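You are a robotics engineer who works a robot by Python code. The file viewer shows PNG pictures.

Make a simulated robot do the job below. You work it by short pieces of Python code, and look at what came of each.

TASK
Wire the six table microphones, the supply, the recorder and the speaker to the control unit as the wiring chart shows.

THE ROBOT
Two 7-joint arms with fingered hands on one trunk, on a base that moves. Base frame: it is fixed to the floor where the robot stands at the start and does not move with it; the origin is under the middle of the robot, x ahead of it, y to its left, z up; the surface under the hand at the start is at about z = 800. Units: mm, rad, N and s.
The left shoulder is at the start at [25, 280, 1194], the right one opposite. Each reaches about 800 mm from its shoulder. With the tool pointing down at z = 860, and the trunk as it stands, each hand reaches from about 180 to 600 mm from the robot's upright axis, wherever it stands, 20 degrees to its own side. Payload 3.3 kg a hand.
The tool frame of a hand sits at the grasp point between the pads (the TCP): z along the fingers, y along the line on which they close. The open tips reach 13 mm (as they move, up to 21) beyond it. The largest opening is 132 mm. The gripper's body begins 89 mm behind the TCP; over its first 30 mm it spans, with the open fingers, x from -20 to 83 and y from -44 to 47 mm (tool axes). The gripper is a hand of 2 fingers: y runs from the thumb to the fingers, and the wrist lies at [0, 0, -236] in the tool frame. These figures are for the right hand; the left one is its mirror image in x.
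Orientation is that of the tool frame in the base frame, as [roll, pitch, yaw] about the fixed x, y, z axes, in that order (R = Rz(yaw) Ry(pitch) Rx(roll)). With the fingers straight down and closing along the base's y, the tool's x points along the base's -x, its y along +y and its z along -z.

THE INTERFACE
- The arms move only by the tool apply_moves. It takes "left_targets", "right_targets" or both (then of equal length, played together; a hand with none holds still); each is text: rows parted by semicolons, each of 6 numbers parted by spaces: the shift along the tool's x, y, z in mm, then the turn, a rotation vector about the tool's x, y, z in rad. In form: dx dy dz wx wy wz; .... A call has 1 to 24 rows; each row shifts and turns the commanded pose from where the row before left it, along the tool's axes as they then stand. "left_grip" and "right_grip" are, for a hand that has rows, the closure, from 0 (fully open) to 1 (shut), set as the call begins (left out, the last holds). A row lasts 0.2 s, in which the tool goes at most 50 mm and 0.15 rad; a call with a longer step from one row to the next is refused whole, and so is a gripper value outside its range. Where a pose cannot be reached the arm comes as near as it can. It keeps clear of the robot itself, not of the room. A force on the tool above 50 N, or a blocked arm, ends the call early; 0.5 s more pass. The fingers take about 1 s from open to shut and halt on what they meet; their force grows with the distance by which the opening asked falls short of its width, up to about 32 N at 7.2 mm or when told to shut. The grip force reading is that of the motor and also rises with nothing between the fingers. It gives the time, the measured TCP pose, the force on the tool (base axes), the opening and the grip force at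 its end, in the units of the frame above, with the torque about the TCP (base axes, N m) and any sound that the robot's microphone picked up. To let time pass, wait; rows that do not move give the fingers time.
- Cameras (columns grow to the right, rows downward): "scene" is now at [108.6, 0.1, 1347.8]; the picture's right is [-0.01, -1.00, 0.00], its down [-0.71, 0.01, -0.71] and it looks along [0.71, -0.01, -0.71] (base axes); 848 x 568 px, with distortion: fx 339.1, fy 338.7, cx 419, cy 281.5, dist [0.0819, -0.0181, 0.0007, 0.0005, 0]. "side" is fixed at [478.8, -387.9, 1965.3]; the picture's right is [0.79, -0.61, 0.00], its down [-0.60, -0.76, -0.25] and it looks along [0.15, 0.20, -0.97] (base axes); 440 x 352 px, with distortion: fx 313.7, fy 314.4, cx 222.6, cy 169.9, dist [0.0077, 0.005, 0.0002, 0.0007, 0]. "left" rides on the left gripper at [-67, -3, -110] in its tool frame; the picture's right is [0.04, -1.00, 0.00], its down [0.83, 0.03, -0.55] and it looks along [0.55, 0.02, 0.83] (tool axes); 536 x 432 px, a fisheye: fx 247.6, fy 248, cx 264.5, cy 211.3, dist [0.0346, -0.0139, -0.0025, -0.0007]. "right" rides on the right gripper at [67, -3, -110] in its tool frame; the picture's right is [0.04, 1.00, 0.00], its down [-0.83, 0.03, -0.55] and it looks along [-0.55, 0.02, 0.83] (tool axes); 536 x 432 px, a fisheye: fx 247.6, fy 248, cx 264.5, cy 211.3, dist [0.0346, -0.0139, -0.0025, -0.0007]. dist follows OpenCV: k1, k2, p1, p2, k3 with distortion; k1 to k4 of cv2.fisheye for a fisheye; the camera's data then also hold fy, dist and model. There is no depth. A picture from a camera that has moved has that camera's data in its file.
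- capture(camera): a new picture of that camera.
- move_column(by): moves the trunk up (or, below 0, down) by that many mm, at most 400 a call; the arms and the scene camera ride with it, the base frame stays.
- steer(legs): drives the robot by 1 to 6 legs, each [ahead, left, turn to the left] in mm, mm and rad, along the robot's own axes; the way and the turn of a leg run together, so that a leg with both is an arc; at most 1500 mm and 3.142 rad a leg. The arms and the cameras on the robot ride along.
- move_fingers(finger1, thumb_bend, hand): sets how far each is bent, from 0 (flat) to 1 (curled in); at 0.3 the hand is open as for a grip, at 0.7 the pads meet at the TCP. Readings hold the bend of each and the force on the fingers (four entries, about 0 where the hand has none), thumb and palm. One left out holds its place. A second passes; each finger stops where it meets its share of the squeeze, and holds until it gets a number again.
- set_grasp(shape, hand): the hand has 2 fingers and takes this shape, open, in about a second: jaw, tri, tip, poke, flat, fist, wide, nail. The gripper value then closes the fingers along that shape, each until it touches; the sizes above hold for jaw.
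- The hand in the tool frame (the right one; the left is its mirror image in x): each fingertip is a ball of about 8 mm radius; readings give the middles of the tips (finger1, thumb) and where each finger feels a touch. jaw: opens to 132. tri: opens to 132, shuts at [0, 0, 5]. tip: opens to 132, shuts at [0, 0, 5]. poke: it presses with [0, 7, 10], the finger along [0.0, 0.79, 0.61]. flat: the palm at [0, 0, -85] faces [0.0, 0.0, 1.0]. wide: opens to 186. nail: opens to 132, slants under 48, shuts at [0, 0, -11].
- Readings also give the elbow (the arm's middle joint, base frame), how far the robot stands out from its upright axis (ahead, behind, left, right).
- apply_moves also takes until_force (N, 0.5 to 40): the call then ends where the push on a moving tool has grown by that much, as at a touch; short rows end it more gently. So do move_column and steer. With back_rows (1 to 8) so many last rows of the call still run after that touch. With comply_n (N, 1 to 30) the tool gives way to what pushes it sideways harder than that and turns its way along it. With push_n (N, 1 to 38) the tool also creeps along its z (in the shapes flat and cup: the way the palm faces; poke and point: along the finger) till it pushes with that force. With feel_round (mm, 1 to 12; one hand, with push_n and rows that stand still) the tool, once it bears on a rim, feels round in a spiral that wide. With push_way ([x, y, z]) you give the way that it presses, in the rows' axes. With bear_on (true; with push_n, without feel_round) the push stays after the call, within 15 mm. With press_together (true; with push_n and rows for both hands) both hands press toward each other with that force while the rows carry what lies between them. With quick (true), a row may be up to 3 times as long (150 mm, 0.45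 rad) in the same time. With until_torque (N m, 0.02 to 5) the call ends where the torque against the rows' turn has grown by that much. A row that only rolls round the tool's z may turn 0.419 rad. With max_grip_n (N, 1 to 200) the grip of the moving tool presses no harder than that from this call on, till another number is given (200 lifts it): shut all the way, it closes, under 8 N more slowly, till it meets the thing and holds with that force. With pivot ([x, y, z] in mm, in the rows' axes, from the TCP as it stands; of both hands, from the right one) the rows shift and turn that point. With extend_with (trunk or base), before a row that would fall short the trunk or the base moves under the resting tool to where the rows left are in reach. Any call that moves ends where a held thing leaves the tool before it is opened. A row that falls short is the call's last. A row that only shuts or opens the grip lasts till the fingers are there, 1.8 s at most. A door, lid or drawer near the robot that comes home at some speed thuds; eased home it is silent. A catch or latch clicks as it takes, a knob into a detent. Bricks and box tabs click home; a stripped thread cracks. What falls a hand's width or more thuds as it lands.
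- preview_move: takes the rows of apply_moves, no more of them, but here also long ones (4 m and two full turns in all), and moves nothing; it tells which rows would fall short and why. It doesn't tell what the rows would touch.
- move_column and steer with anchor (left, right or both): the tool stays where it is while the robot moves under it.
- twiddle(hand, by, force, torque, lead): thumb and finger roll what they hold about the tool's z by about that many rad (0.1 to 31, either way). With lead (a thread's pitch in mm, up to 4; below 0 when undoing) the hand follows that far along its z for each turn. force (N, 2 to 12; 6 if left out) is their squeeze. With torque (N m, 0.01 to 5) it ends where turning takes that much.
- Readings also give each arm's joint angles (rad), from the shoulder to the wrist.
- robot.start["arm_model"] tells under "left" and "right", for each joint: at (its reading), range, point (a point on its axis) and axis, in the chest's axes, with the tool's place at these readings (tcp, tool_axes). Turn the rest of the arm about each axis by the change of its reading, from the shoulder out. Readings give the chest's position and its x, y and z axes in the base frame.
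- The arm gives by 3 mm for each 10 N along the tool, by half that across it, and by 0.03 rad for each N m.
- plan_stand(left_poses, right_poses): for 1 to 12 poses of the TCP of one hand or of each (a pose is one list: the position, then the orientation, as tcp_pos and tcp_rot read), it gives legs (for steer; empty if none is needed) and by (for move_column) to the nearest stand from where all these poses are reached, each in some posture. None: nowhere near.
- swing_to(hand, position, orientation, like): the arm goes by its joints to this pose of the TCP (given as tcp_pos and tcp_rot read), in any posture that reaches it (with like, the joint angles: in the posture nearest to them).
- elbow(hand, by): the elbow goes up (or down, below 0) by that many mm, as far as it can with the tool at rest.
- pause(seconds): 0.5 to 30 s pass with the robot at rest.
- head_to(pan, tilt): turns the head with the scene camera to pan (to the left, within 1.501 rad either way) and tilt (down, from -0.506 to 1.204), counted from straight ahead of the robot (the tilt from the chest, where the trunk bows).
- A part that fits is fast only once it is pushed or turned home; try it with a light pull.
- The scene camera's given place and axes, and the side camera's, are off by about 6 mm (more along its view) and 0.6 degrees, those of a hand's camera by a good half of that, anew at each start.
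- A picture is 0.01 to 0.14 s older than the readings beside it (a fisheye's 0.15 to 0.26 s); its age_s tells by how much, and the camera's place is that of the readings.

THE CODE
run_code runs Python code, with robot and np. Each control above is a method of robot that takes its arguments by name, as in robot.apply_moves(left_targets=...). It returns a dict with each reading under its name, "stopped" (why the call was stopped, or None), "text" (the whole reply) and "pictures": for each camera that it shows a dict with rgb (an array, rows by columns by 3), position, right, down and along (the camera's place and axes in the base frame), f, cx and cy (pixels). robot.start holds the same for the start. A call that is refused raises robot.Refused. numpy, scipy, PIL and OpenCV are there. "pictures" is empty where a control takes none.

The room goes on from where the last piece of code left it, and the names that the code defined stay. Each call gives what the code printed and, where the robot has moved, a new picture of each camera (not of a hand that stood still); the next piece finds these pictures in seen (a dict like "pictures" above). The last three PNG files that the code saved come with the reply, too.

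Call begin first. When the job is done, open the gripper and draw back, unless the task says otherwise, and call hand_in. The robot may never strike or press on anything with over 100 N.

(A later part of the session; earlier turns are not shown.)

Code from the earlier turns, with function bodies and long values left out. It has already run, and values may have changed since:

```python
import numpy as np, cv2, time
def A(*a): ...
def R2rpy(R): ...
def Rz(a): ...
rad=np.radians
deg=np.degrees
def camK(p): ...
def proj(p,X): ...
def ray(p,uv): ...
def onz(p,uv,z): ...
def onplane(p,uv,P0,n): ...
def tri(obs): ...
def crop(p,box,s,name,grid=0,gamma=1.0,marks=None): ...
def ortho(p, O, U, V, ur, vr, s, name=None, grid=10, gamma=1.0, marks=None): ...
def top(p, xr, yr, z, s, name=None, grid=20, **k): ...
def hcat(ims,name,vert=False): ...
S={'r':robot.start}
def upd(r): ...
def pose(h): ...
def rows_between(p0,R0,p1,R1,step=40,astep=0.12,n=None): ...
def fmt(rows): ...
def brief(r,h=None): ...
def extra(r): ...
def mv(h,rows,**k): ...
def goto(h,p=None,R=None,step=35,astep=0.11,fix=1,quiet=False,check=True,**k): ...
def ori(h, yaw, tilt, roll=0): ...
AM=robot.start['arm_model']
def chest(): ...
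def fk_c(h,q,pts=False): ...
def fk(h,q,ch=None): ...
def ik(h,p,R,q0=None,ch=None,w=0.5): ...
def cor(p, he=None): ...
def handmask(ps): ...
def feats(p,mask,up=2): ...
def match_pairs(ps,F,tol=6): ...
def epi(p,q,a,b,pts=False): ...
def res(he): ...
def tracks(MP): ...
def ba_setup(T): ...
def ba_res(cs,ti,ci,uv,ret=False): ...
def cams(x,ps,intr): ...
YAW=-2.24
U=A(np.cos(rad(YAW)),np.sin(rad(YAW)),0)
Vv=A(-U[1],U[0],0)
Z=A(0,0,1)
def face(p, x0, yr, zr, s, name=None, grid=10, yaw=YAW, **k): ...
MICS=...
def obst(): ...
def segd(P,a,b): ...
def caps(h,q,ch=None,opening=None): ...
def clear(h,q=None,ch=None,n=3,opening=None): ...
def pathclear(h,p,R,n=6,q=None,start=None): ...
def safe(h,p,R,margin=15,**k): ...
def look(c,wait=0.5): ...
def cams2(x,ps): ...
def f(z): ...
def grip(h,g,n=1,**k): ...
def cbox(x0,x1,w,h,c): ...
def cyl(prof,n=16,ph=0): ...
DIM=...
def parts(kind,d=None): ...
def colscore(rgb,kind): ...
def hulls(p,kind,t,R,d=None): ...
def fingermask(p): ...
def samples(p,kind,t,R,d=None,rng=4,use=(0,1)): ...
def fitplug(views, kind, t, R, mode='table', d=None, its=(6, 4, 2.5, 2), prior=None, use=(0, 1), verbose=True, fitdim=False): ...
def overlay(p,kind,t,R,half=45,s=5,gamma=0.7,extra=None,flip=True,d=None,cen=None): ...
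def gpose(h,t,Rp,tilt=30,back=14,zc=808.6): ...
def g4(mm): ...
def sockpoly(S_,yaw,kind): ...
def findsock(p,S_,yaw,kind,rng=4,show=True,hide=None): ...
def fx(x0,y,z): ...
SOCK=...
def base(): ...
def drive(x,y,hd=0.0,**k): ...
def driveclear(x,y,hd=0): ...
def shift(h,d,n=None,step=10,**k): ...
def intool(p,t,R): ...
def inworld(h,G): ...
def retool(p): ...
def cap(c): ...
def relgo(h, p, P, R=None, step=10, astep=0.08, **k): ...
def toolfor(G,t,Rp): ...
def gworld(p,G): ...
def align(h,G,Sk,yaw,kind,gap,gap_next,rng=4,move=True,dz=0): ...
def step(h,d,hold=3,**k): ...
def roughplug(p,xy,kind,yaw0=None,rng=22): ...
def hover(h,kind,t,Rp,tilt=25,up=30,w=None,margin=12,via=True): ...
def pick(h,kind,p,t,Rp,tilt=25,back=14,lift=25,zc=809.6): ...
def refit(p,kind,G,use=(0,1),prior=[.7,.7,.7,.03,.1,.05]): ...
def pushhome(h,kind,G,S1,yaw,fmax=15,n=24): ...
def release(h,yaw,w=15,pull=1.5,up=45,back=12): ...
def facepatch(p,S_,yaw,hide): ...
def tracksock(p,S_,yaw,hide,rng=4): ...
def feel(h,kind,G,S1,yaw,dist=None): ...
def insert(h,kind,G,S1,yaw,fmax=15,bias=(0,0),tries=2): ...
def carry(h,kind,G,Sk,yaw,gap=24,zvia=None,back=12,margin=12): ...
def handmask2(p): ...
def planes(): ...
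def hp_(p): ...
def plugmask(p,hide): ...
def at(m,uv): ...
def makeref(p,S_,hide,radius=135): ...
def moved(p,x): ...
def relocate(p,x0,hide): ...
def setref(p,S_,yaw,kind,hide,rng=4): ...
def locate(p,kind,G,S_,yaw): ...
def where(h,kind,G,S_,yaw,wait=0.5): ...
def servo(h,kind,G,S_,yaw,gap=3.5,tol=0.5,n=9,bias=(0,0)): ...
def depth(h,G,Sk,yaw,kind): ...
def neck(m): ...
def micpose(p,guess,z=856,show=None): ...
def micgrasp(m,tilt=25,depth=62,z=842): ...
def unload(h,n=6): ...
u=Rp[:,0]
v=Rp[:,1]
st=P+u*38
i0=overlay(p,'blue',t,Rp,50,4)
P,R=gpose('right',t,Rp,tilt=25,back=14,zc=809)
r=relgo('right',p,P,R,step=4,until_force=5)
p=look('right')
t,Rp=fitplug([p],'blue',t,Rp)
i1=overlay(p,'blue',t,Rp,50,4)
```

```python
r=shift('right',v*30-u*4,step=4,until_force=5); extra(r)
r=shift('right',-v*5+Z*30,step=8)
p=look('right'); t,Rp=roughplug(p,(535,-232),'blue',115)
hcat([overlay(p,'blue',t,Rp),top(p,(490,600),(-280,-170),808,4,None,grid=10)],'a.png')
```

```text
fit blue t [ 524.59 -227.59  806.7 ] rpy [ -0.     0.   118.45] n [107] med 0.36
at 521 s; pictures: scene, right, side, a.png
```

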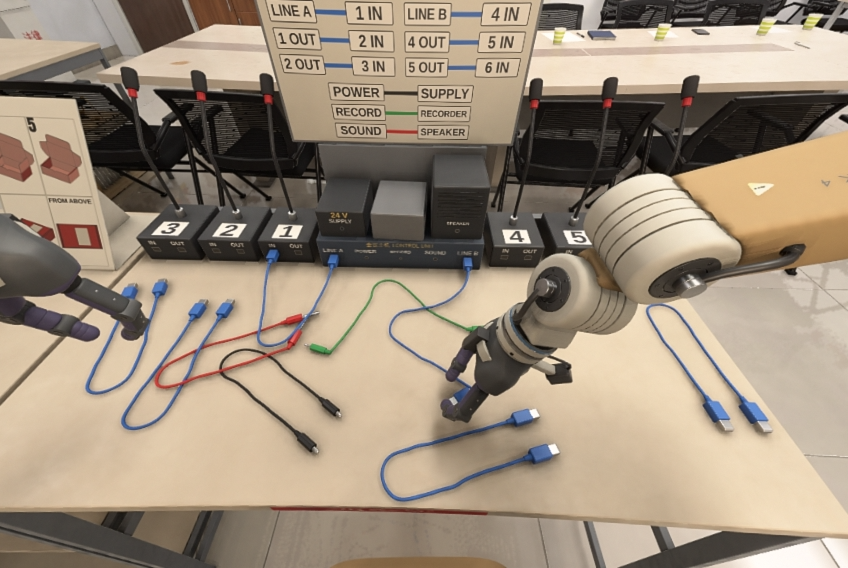

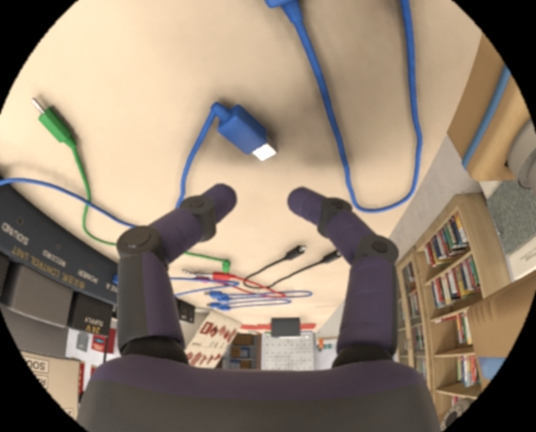

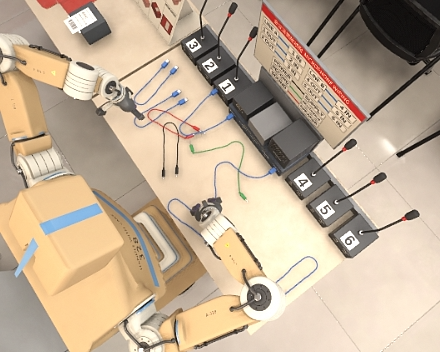

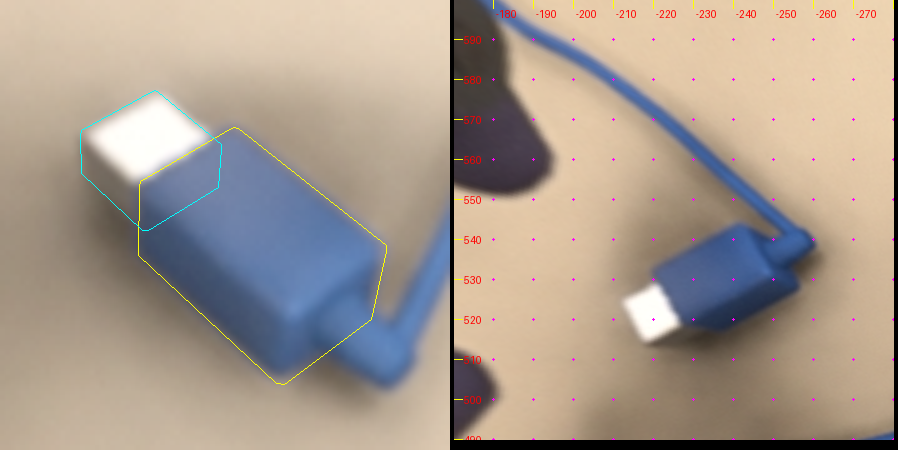

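```python
lib14=r'''
def pick(h,kind,p,t,Rp,tilt=25,back=14,lift=25,mg=200):
    P,R=gpose(h,t,Rp,tilt,back); r=relgo(h,p,P+Z*9,R,step=8,until_force=5); extra(r)
    if r['stopped']: raise RuntimeError('stopped on the way down')
    p=look(h); t,Rp=fitplug([p],kind,t,Rp,its=(4,2.5,2),verbose=False)
    P,R=gpose(h,t,Rp,tilt,back,zc=806); r=relgo(h,p,P,R,step=2,until_force=3)
    p=look(h); print(' down: tip z %.1f'%(p['tcp']+5*p['R'][:,2])[2],S['r'][h+'_contact_force'],'touched' if r['stopped'] else '')
    t,Rp=fitplug([p],kind,t,Rp,its=(4,2.5,2),verbose=False); e=p['R'].T@(t-back*Rp[:,0]-p['tcp']); print(' grip point in tool',e)
    i0=overlay(p,kind,t,Rp,40,4)
    if e[2]>12.5 or abs(e[1])>4: i0.save('a.png'); raise RuntimeError('badly placed')
    r=grip(h,1.0,n=5,push_n=3,max_grip_n=mg); print(' shut',r[h+'_opening'],r[h+'_gripper_force'],r[h+'_fingertips'],r[h+'_contact_force'])
    p=look(h); t,Rp=fitplug([p],kind,t,Rp,prior=[30,30,0.7,.05 if kind=='blue' else .0001,.0001,.5],its=(4,2.5,2)); G=intool(p,t,Rp); i1=overlay(p,kind,t,Rp,40,4)
    r=shift(h,Z*lift,step=7); extra(r); p=look(h); G2=refit(p,kind,G); i2=overlay(p,kind,*gworld(p,G2),40,4)
    print(' G',G[0],deg(R2rpy(G[1])),'->',G2[0],deg(R2rpy(G2[1])),'lifted',S['r'][h+'_opening'],S['r'][h+'_gripper_force'])
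    if r['stopped']: raise RuntimeError('lost it')
    return G2,hcat([i0,i1,i2],None)
def refit(p,kind,G,use=(0,1),prior=[.3,.6,.3,.03,.1,.05]):
    t,Rp=fitplug([p],kind,*gworld(p,G),mode='free',prior=prior,its=(3,2.5,2),use=use,verbose=False); return intool(p,t,Rp)
'''
open('lib14.py','w').write(lib14); exec(lib14)
p,t,Rp=hover('right','blue',t,Rp,up=25)
G,im1=pick('right','blue',p,t,Rp,lift=40)
r=safe('right',(650,-310,875),ori('right',20,25),step=15,astep=0.08,fix=0,quiet=True)
r=drive(232,-200)
G,S1,im2=carry('right','blue',G,SOCK['4IN'],YAW)
hcat([im1,im2],'a.png',True)
```

```text
fit blue t [ 523.96 -227.3   806.7 ] rpy [ -0.     0.   118.07] n [80] med 0.20 
 q [1.944, 0.337, -2.079, 1.765, -0.742, 0.469, -0.538] [(200, 'wrist', 'speaker'), (271, 'wrist', 'neck4')]
 down: tip z 810.8 [-0.5, -0.3, 0.7] touched
 grip point in tool [ 1.49 -0.25  8.87]
 shut 13.6 32.1 [[-0.5, 11.8, 3.5], [-0.9, -12.8, 2.7]] [0.6, -0.8, 4.3]
 fit blue t [ 525.19 -227.88  807.26] rpy [  2.22   0.   118.29] n [50] med 0.39 
 G [-10.33   0.01  13.27] [-177.67  -24.98 -179.97] -> [-10.23  -0.58  13.87] [-178.85  -27.03 -179.2 ] lifted 12.8 14.8
base [229.5, -203.1, -0.005] None
 G [-10.58  -0.16  13.82] [-179.66  -27.1  -179.92] 14.3
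 socket off dy 1.2 dz 0.5 score 36.3 n 51
 q [1.906, 0.18, -2.025, 1.52, -1.105, -0.176, 1.356] [(78, 'f1', 'speaker'), (122, 'f2', 'neck4')]
at 545 s; pictures: scene, right, left, side, a.png
```

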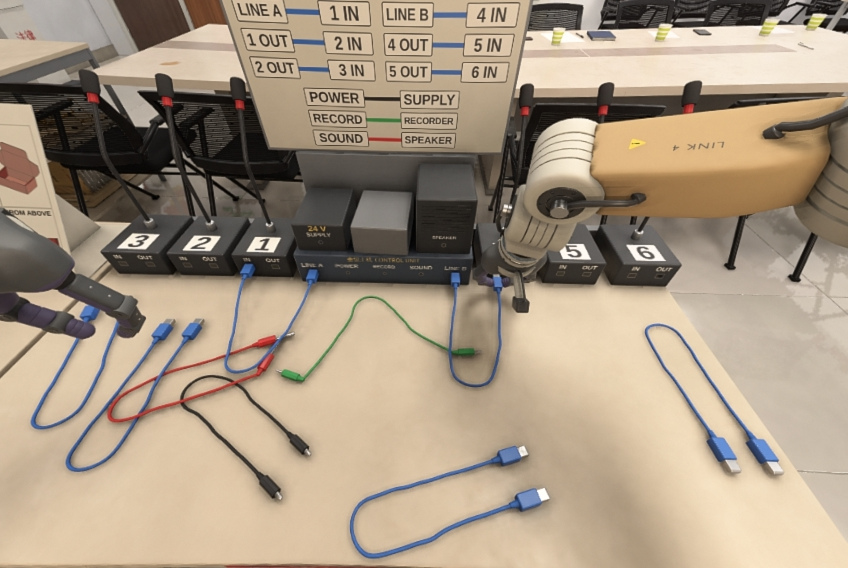

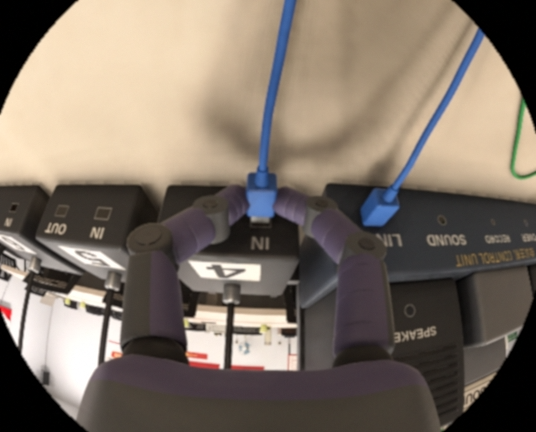

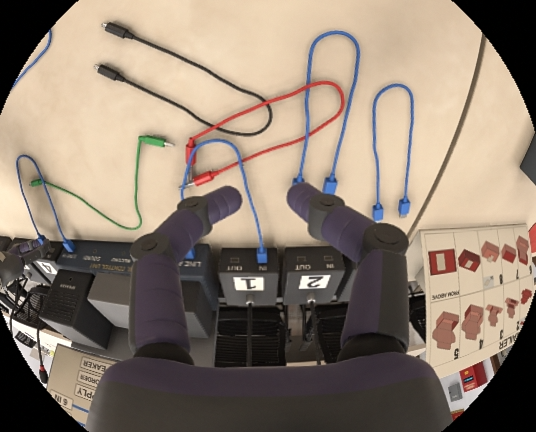

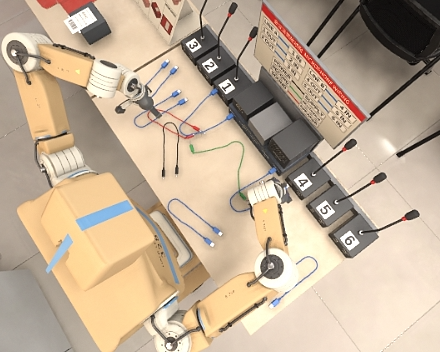

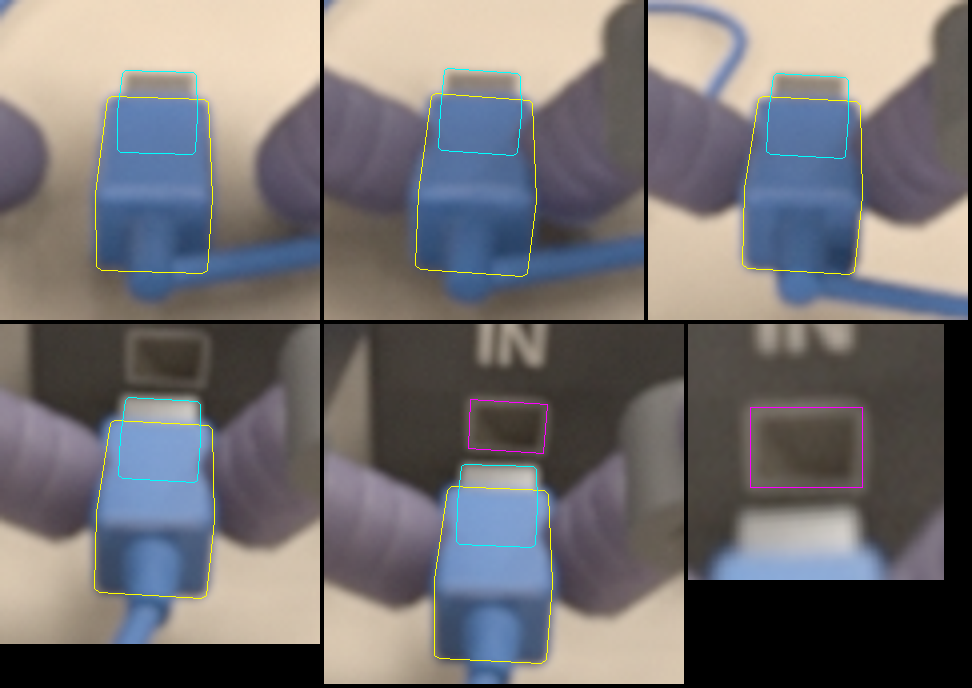

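```python
ok,im=insert('right','blue',G,S1,YAW); im.save('a.png'); print(ok)
if ok: r=release('right',YAW)
```

```text
servo (9.1 0.4 -2.4 c0.96) (4.1 0.6 0.9 c0.94) (3.7 0.1 -0.2 c0.94)
 feel: tip->socket [-6.02  0.43 -0.32] c0.94 [-1.4, -0.1, -0.7] True
 push 6.4:-3,-1,-1 | 5.8:-5,-1,1 | 4.4:-7,-1,0 | 3.6:-8,-0,0 | 2.7:-12,-0,1 | 0.7:-8,-0,0 | -1.2:-8,-1,1 heard: snap | -1.5:-13,-4,1
True
 pull [-12.86  -6.37  -2.     0.15  -1.46   3.48]
at 568 s; pictures: scene, right, side, a.png
```

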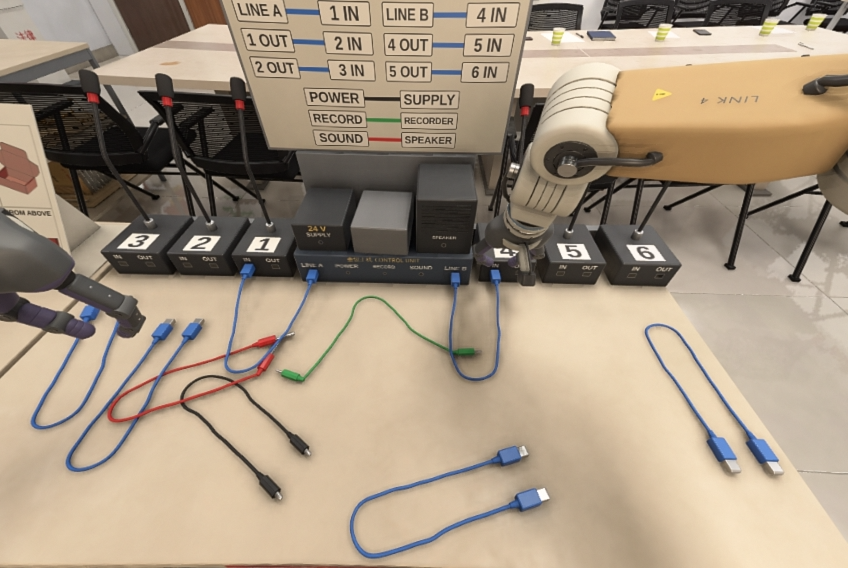

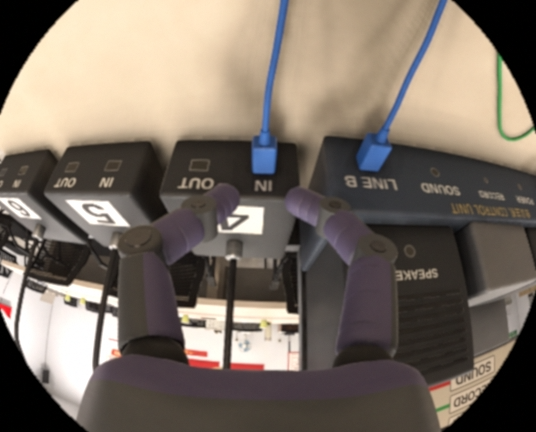

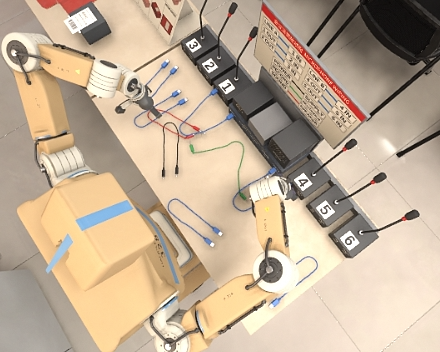

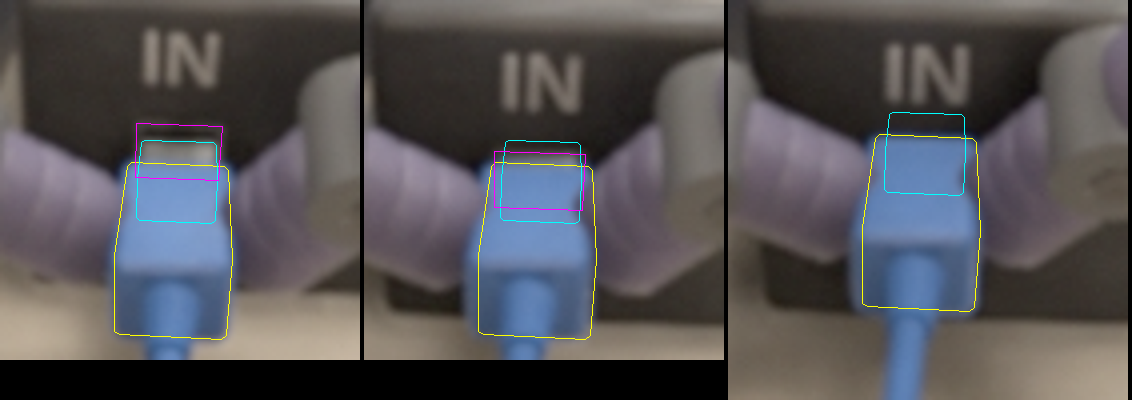

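```python
lib15=r'''
def chest_at(x,y,hd=0,dz=0):
    b=base(); c,C=chest(); Rr=Rz(hd-b[2]); return (A(x,y,dz)+Rr@(c-A(b[0],b[1],0)),Rr@C)
QN={'right':A(2.0,0.3,-2.1,1.7,-0.95,0,1.4),'left':A(2.0,0.3,-2.1,1.7,-0.95,0,1.4)}
def reach(h,P,R,yaw,ch):
    q0=QN[h].copy(); q0[6]+=rad(yaw)*(1 if h=='left' else -1)
    q,e=ik(h,P,R,q0,ch); rg=np.array(AM[h]['range']); m=np.minimum(q-rg[:,0],rg[:,1]-q); m[1]=q[1]+0.2; m[3]=min(m[3],q[3]-0.4)
    return (m.min() if e<2 else -e/100),q
def stands(h,poses,xs=(100,150,200,235),ys=(-320,-260,-200,-140,-80,-20,40,100)):
    print('      '+' '.join('%6d'%y for y in ys))
    for x in xs: print('%4d  '%x+' '.join('%6.2f'%min(reach(h,P,R,yw,chest_at(x,y))[0] for P,R,yw in poses) for y in ys))
'''
open('lib15.py','w').write(lib15); exec(lib15)
r=safe('right',(700,-400,900),ori('right',0,20),quiet=True,fix=0)
s_=look('scene'); t,Rp=roughplug(s_,(499,-316),'blue',-75); tn,Rn=roughplug(s_,(453,-328),'blue',-75)
stands('right',[(*gpose('right',t,Rp,25),-75),(*gpose('right',tn,Rn,25),-75)],xs=(50,100,150),ys=(-200,-140,-80,-20))
```

```text
fit blue t [ 504.59 -329.3   806.7 ] rpy [  0.     0.   -72.14] n [49] med 0.34 
 fit blue t [ 457.01 -341.92  806.7 ] rpy [ -0.     0.   -75.98] n [56] med 0.31 
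        -200   -140    -80    -20
  50   -0.20   0.01   0.14   0.19
 100   -0.13  -0.12  -0.08   0.01
 150   -0.42  -0.47  -0.42  -0.27
at 570 s; pictures: scene, right, side
```

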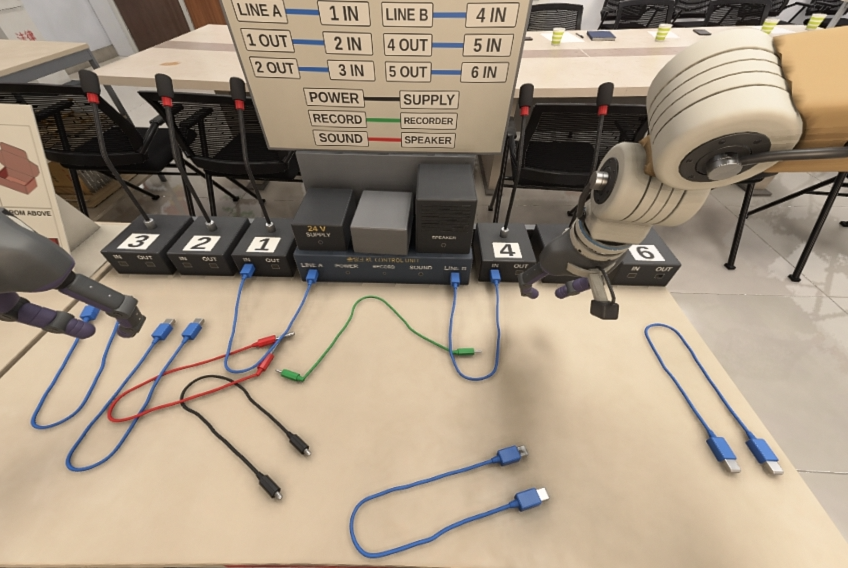

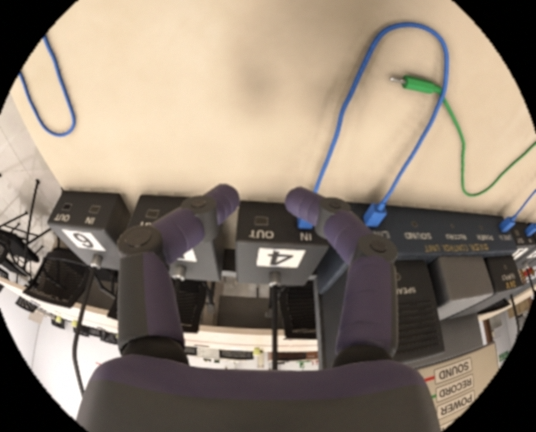

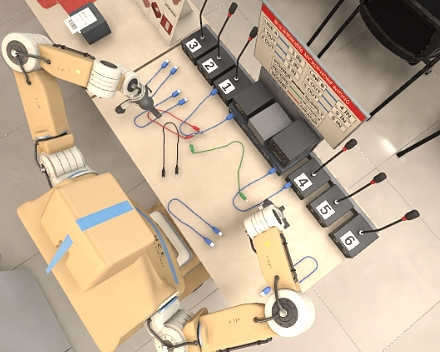

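```python
def putdown(h,kind,G,t,yaw,w=None,up=35):
    P,R=toolfor(G,A(t[0],t[1],835),Rz(rad(yaw)))
    r=safe(h,P,R,step=15,astep=0.08,fix=0,quiet=True); extra(r)
    r=shift(h,-Z*20,step=7,until_force=3)
    if not r['stopped']: r=shift(h,-Z*14,step=2,until_force=2.5)
    r=grip(h,g4(DIM[kind][1]+(w or 13)),n=2); r=shift(h,Z*up,step=10)
r=drive(50,-60)
p,t1,R1=hover('right','blue',tn,Rn,up=25)
G,im1=pick('right','blue',p,t1,R1,lift=30)
putdown('right','blue',G,(590,-445),-20)
p=look('right'); tn,Rn=roughplug(p,(578,-441),'blue',-20)
s_=look('scene',0); t,Rp=roughplug(s_,(499,-316),'blue',-75)
im1.save('a.png')
```

```text
base [54.7, -57.4, -0.002] None
 fit blue t [ 456.49 -343.03  806.7 ] rpy [ -0.     0.   -75.77] n [85] med 0.25 
 q [2.096, 0.159, -2.232, 1.857, -1.326, 0.188, 2.859] [(336, 'palm', 'speaker'), (362, 'wrist', 'other wrist')]
 down: tip z 811.0 [-0.3, 1.1, 2.8] touched
 grip point in tool [2.74 1.08 8.42]
 shut 13.2 32.0 [[0.6, 15.4, 3.6], [0.3, -11.3, 3.9]] [-0.5, -0.1, 1.9]
 fit blue t [ 457.43 -344.02  806.55] rpy [ -0.15   0.   -74.72] n [45] med 0.18 
 G [-11.61   2.68  15.83] [-179.86  -25.37  178.71] -> [-11.38   1.71  16.24] [ 179.46  -27.42 -179.96] lifted 12.6 14.1
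 fit blue t [ 587.63 -442.65  806.7 ] rpy [ -0.     0.   -20.18] n [72] med 0.24 
 fit blue t [ 510.59 -329.31  806.7 ] rpy [  0.     0.   -41.06] n [9] med 0.63
at 595 s; pictures: scene, right, left, side, a.png
```

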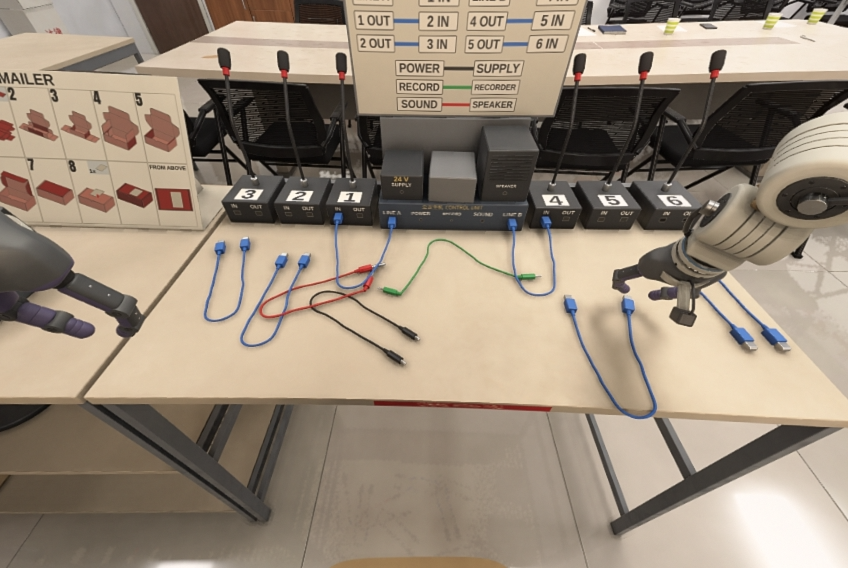

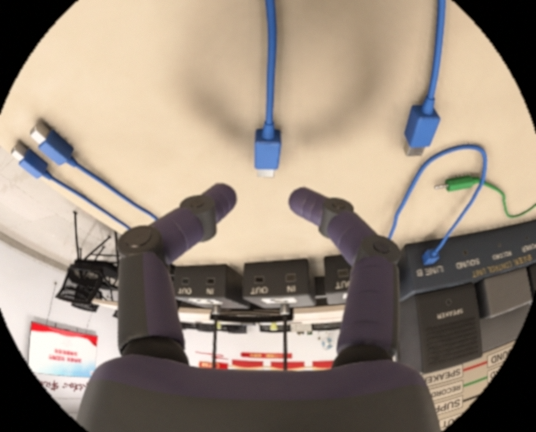

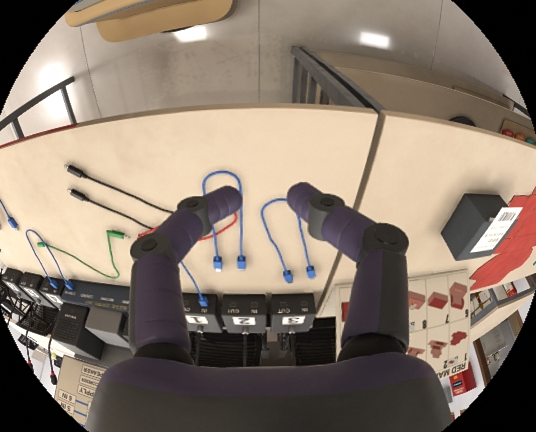

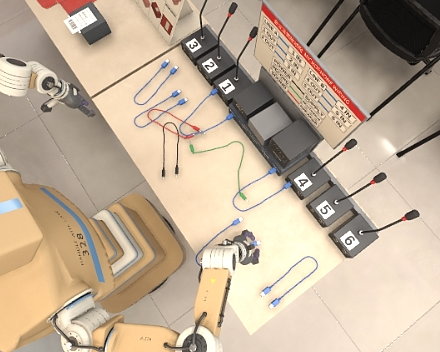

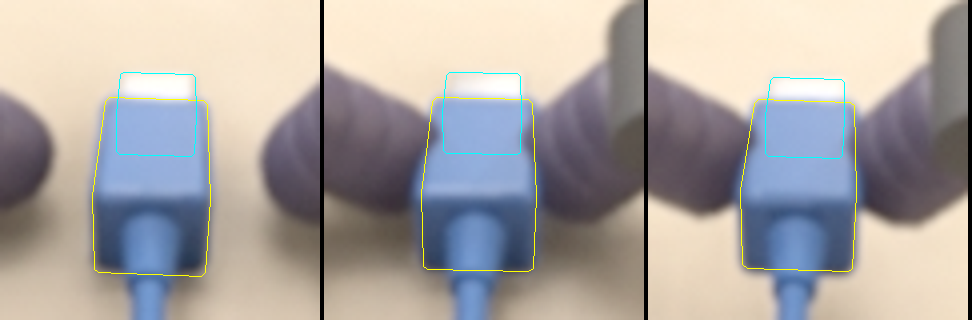

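```python
t,Rp=roughplug(p,onz(p,(422,125),807)[:2],'blue',-10)
r=drive(150,-150)
p,t,Rp=hover('right','blue',t,Rp,up=25)
G,im1=pick('right','blue',p,t,Rp,lift=35)
r=safe('right',(660,-370,865),ori('right',0,25),step=15,astep=0.08,fix=0,quiet=True)
r=drive(232,-220)
G,S1,im2=carry('right','blue',G,SOCK['4OUT'],YAW)
hcat([im1,im2],'a.png',True)
```

```text
fit blue t [ 589.81 -339.5   806.7 ] rpy [ 0.    0.   -5.28] n [96] med 0.30 
base [151.1, -148.8, -0.003] None
 fit blue t [ 590.39 -339.64  806.7 ] rpy [ 0.    0.   -5.91] n [85] med 0.22 
 q [2.035, 0.342, -2.047, 2.142, -1.203, -0.278, 1.834] [(245, 'f1', 'speaker'), (314, 'f2', 'neck4')]
 down: tip z 811.2 [0.2, 0.6, 1.2] touched
 grip point in tool [ 3.46 -1.16  8.33]
 shut 14.7 31.7 [[0.1, 13.8, 3.9], [0.1, -12.0, 2.9]] [0.0, -1.1, 2.0]
 fit blue t [ 593.39 -337.21  805.8 ] rpy [-3.43 -0.05 -7.83] n [41] med 0.13 
 G [-10.57   0.75  14.49] [ 175.35  -24.91 -177.4 ] -> [-10.24   1.28  15.11] [178.35 -26.73 179.65] lifted 14.0 14.4
base [230.9, -221.4, 0.004] None
 G [-10.4    1.26  14.97] [179.8  -25.54 179.72] 14.6
 socket off dy -0.2 dz 0.2 score 29.3 n 51
 q [1.948, 0.316, -2.07, 1.632, -1.025, -0.171, 1.358] [(110, 'f1', 'speaker'), (120, 'f1', 'neck4')]
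at 618 s; pictures: scene, right, left, side, a.png
```

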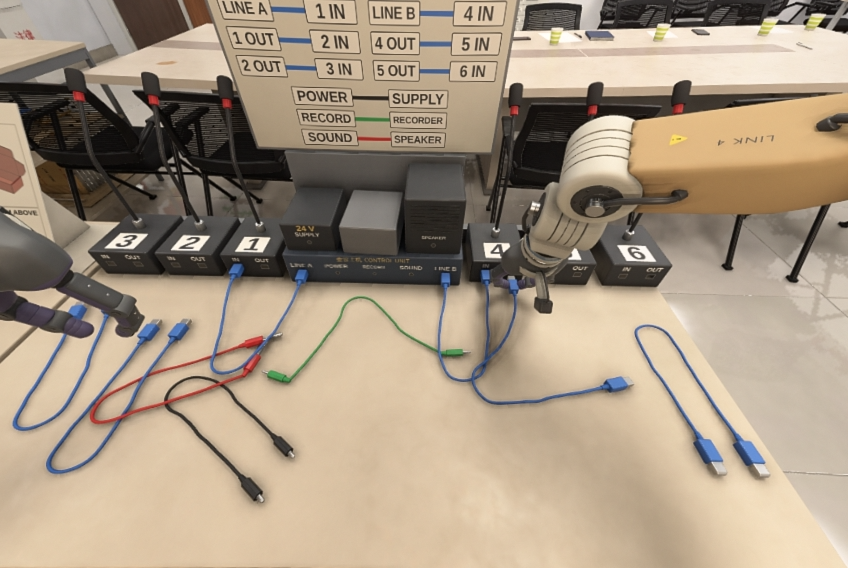

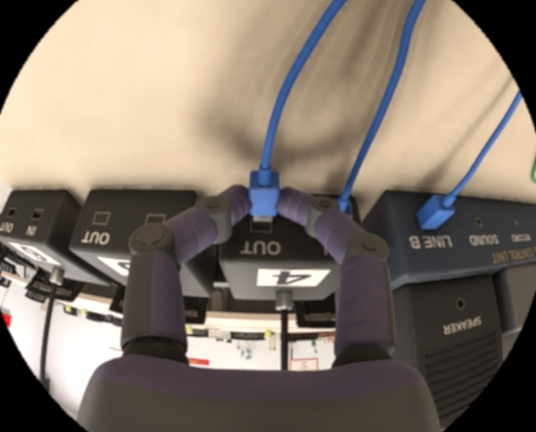

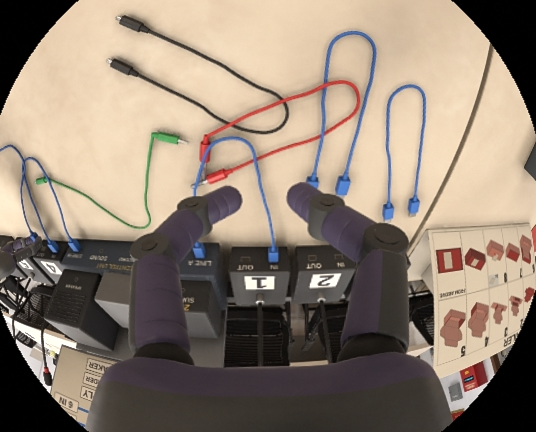

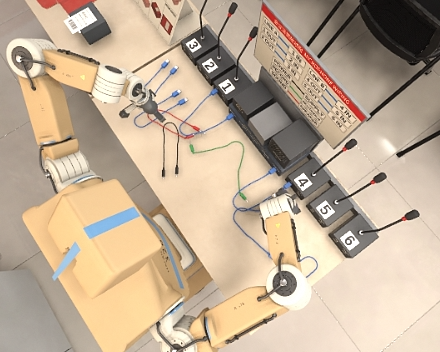

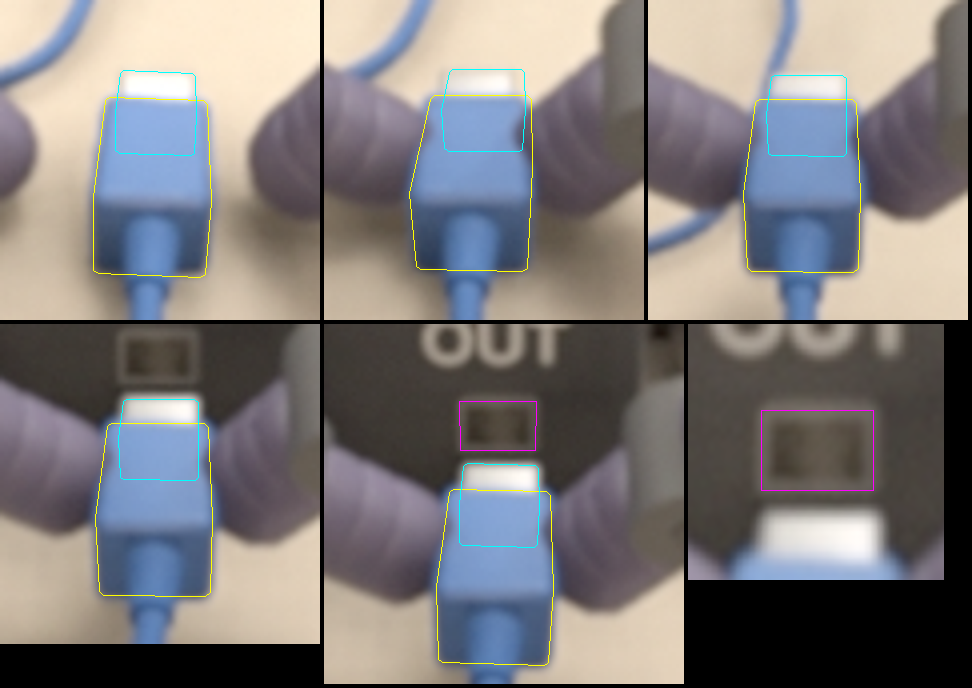

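```python
ok,im=insert('right','blue',G,S1,YAW); im.save('a.png'); print(ok)
if ok:
    r=release('right',YAW)
    r=safe('right',(660,-500,890),ori('right',-30,20),quiet=True,fix=0)
    p=look('right'); s_=look('scene',0); t,Rp=roughplug(p,onz(s_,(616,384),807)[:2],'blue',-70)
    stands('right',[(*gpose('right',t,Rp,25),deg(R2rpy(Rp))[2])],xs=(150,200,232),ys=(-260,-220,-180,-140))
```

```text
servo (10.2 -0.5 0.1 c0.96) (4.3 -1.2 -0.0 c0.96) (3.8 0.4 0.3 c0.96)
 feel: tip->socket [-7.61 -0.42 -0.36] c0.93 [-0.1, 0.7, -0.5] True
 push 4.9:-3,0,-1 | 4.6:-3,1,-0 | 3.8:-6,2,-1 | 3.0:-10,1,0 | 2.4:-11,0,1 | 1.4:-16,1,-1
False
at 631 s; pictures: scene, right, side, a.png
```

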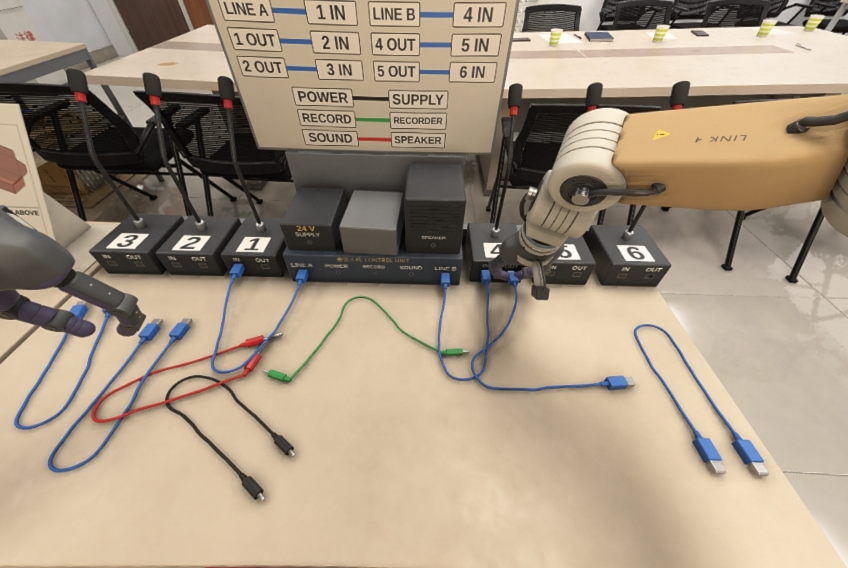

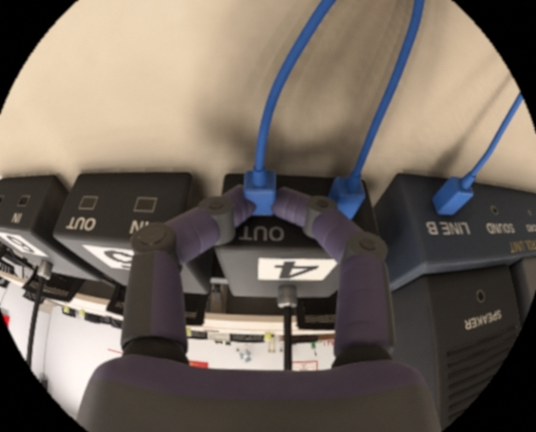

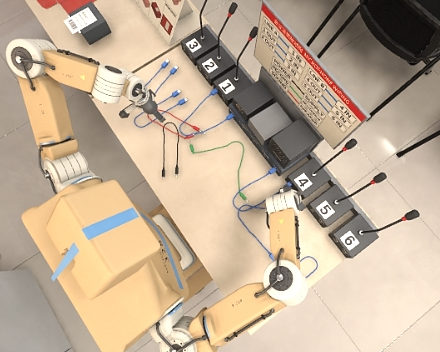

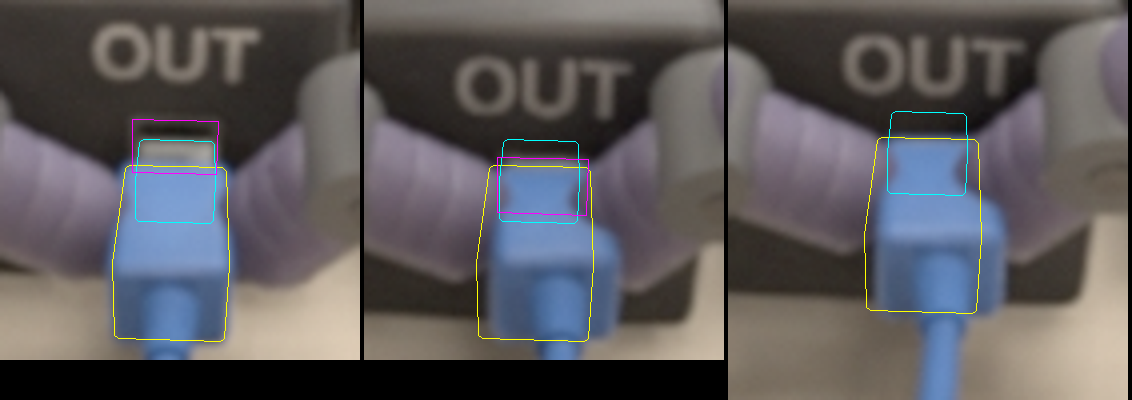

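```python
for i in range(4):
    F=A(*S['r']['right_contact_force'])@U
    if F>-2: break
    r=step('right',U*max(F*0.2,-2.5)); print(r['right_contact_force'])
r=grip('right',g4(24),n=2); r=shift('right',-U*5-Z*2.5,step=3)
p,S2,e,sc=where('right','blue',G,S1,YAW)
t,Rp=fitplug([p],'blue',S1-U*3,Rz(rad(YAW)),mode='free',prior=[3,.5,.3,.02,.02,.05],use=(0,))
print(Rz(rad(YAW)).T@(t-S1), 'ball centre in socket axes',Rz(rad(YAW)).T@(p['tcp']+5*p['R'][:,2]-S1))
hcat([overlay(p,'blue',t,Rp,50,6),overlay(p,None,t,Rp,50,6,extra=[sockpoly(S1,YAW,'blue')])],'a.png')
```

```text
[-6.6, 0.6, 0.1]
[-3.0, 0.2, -2.6]
[-2.7, 1.6, -3.2]
[-3.6, 1.1, -4.1]
 fit blue t [ 814.88 -399.38  830.75] rpy [-0.78 -1.98  0.39] n [49] med 0.13 
[-2.75  0.21  0.75] ball centre in socket axes [-19.74  -1.31   3.37]
at 638 s; pictures: scene, right, side, a.png
```

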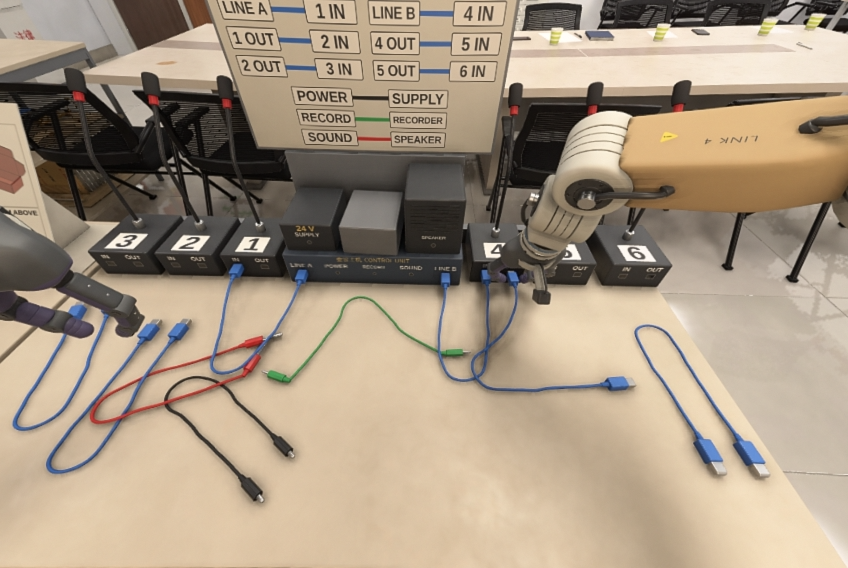

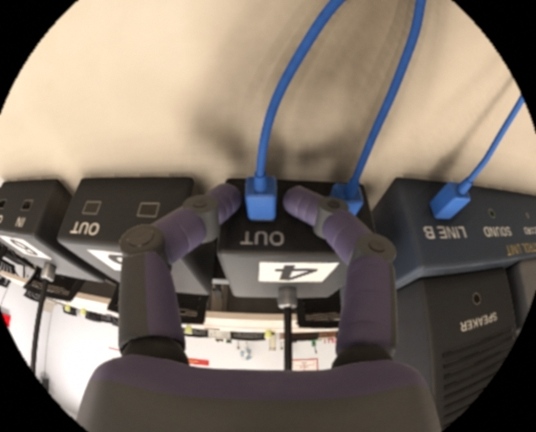

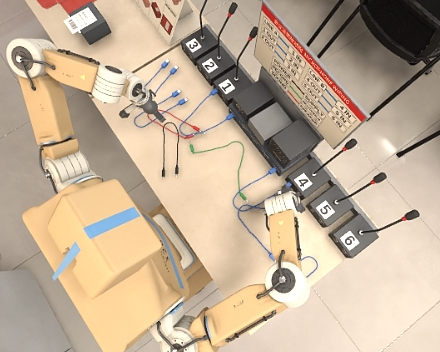

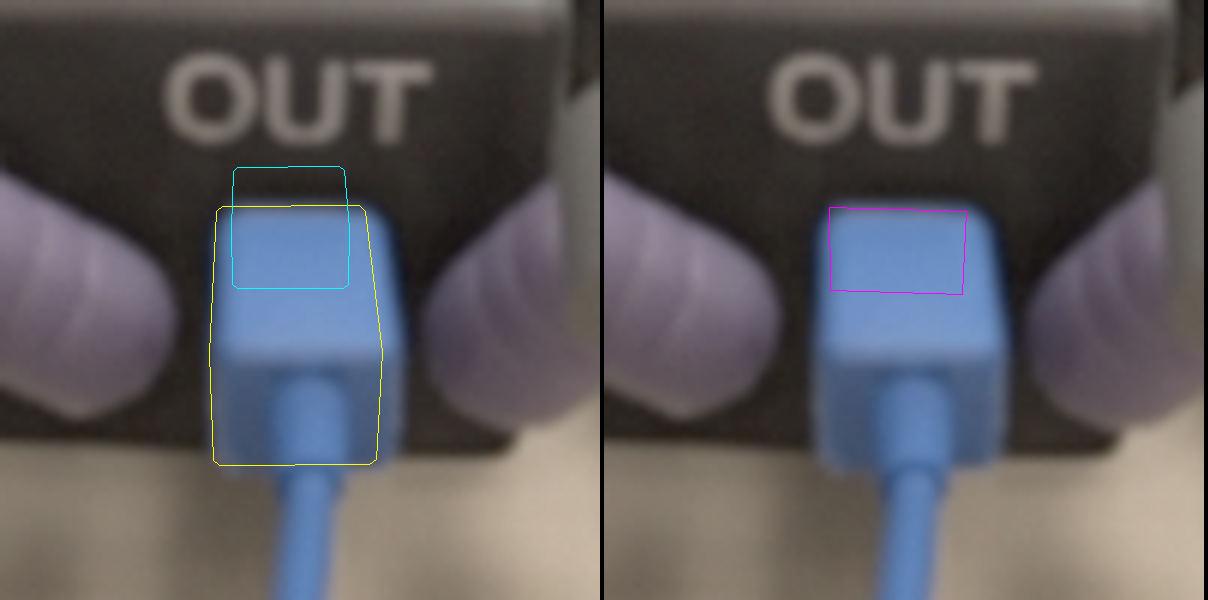

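```python
def regrip(h,kind,S1,yaw,G,back=19,dz=0.5):
    Rs=Rz(rad(yaw))
    for i in range(3):
        p,S2,e,sc=where(h,kind,G,S1,yaw); b=Rs.T@(p['tcp']+5*p['R'][:,2]-S1); d=A(-back,0,dz)-b; print(' ball',b)
        if np.abs(d[1:]).max()<0.7 and abs(d[0])<1.5: break
        if i<2: shift(h,Rs@d*0.85,step=2.5)
    r=grip(h,1.0,n=4); print(' shut',r[h+'_opening'],r[h+'_gripper_force'],r[h+'_contact_force'],r[h+'_fingertips']); extra(r)
    return p
p=regrip('right','blue',S1,YAW,G)
p,S2,e,sc=where('right','blue',G,S1,YAW); G=intool(p,S1-U*2.7,Rz(rad(YAW))); i0=overlay(p,'blue',*gworld(p,G),50,4)
ok,im=pushhome('right','blue',G,S1,YAW,fmax=20); hcat([i0,im],'a.png'); print(ok)
```

```text
ball [-19.75  -1.21   3.38]
 ball [-20.2   -0.59   1.4 ]
 ball [-20.12   0.18   0.45]
 shut 11.1 32.0 [-0.3, -1.1, 0.3] [[0.0, 12.6, 5.1], [-0.2, -13.4, 4.2]]
 push 2.5:-4,-1,-1 | 2.2:-7,-1,0 | 1.2:-8,-1,-0 | -1.2:-8,-1,-0 | -2.9:-7,-0,-0 heard: snap | -3.3:-11,-1,0
True
at 649 s; pictures: scene, right, side, a.png
```

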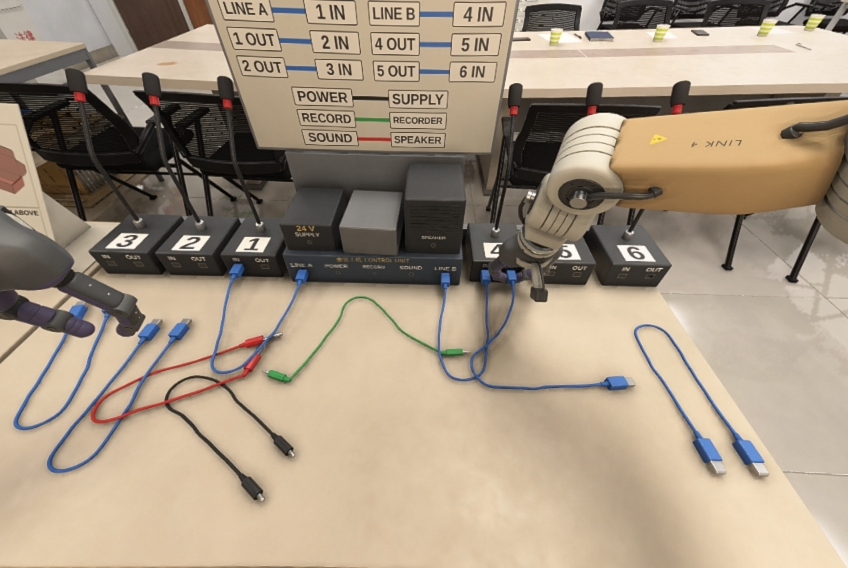

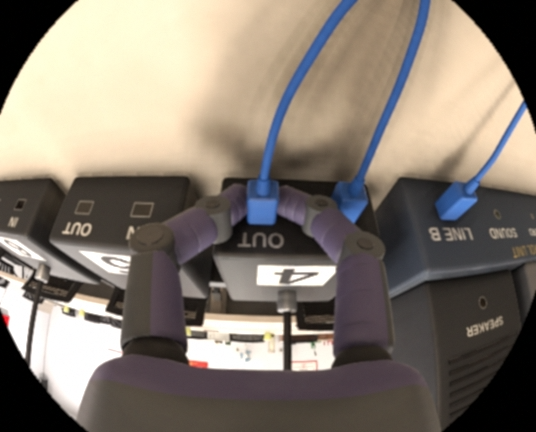

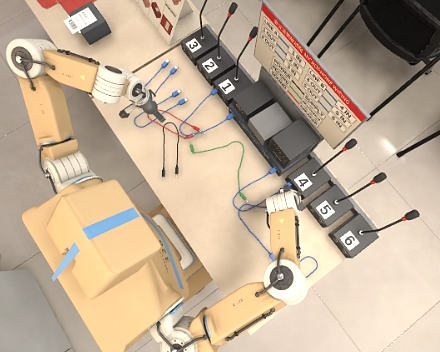

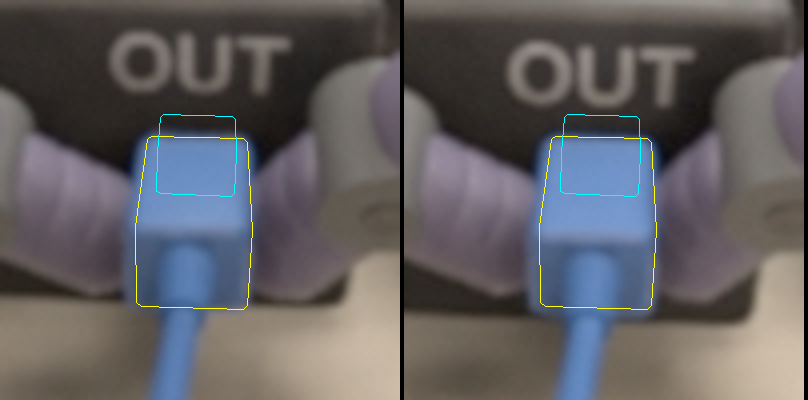

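```python
r=release('right',YAW)
r=safe('right',(660,-500,890),ori('right',-30,20),quiet=True,fix=0)
p=look('right'); t,Rp=roughplug(p,onz(look('scene',0),(617,383),807)[:2],'blue',-85); overlay(p,'blue',t,Rp).save('a.png')
stands('right',[(*gpose('right',t,Rp,25),deg(R2rpy(Rp))[2])],xs=(100,150,200,232),ys=(-260,-220,-180,-140))
```

```text
pull [-11.18  -3.57  -1.32  -2.11   1.28   2.27]
 fit blue t [ 604.14 -527.97  806.7 ] rpy [  0.     0.   -84.69] n [88] med 0.28 
        -260   -220   -180   -140
 100    0.00   0.01   0.03   0.01
 150    0.16   0.18   0.17   0.13
 200    0.07   0.11   0.18   0.17
 232   -0.06   0.00   0.05   0.15
at 661 s; pictures: scene, right, side, a.png
```

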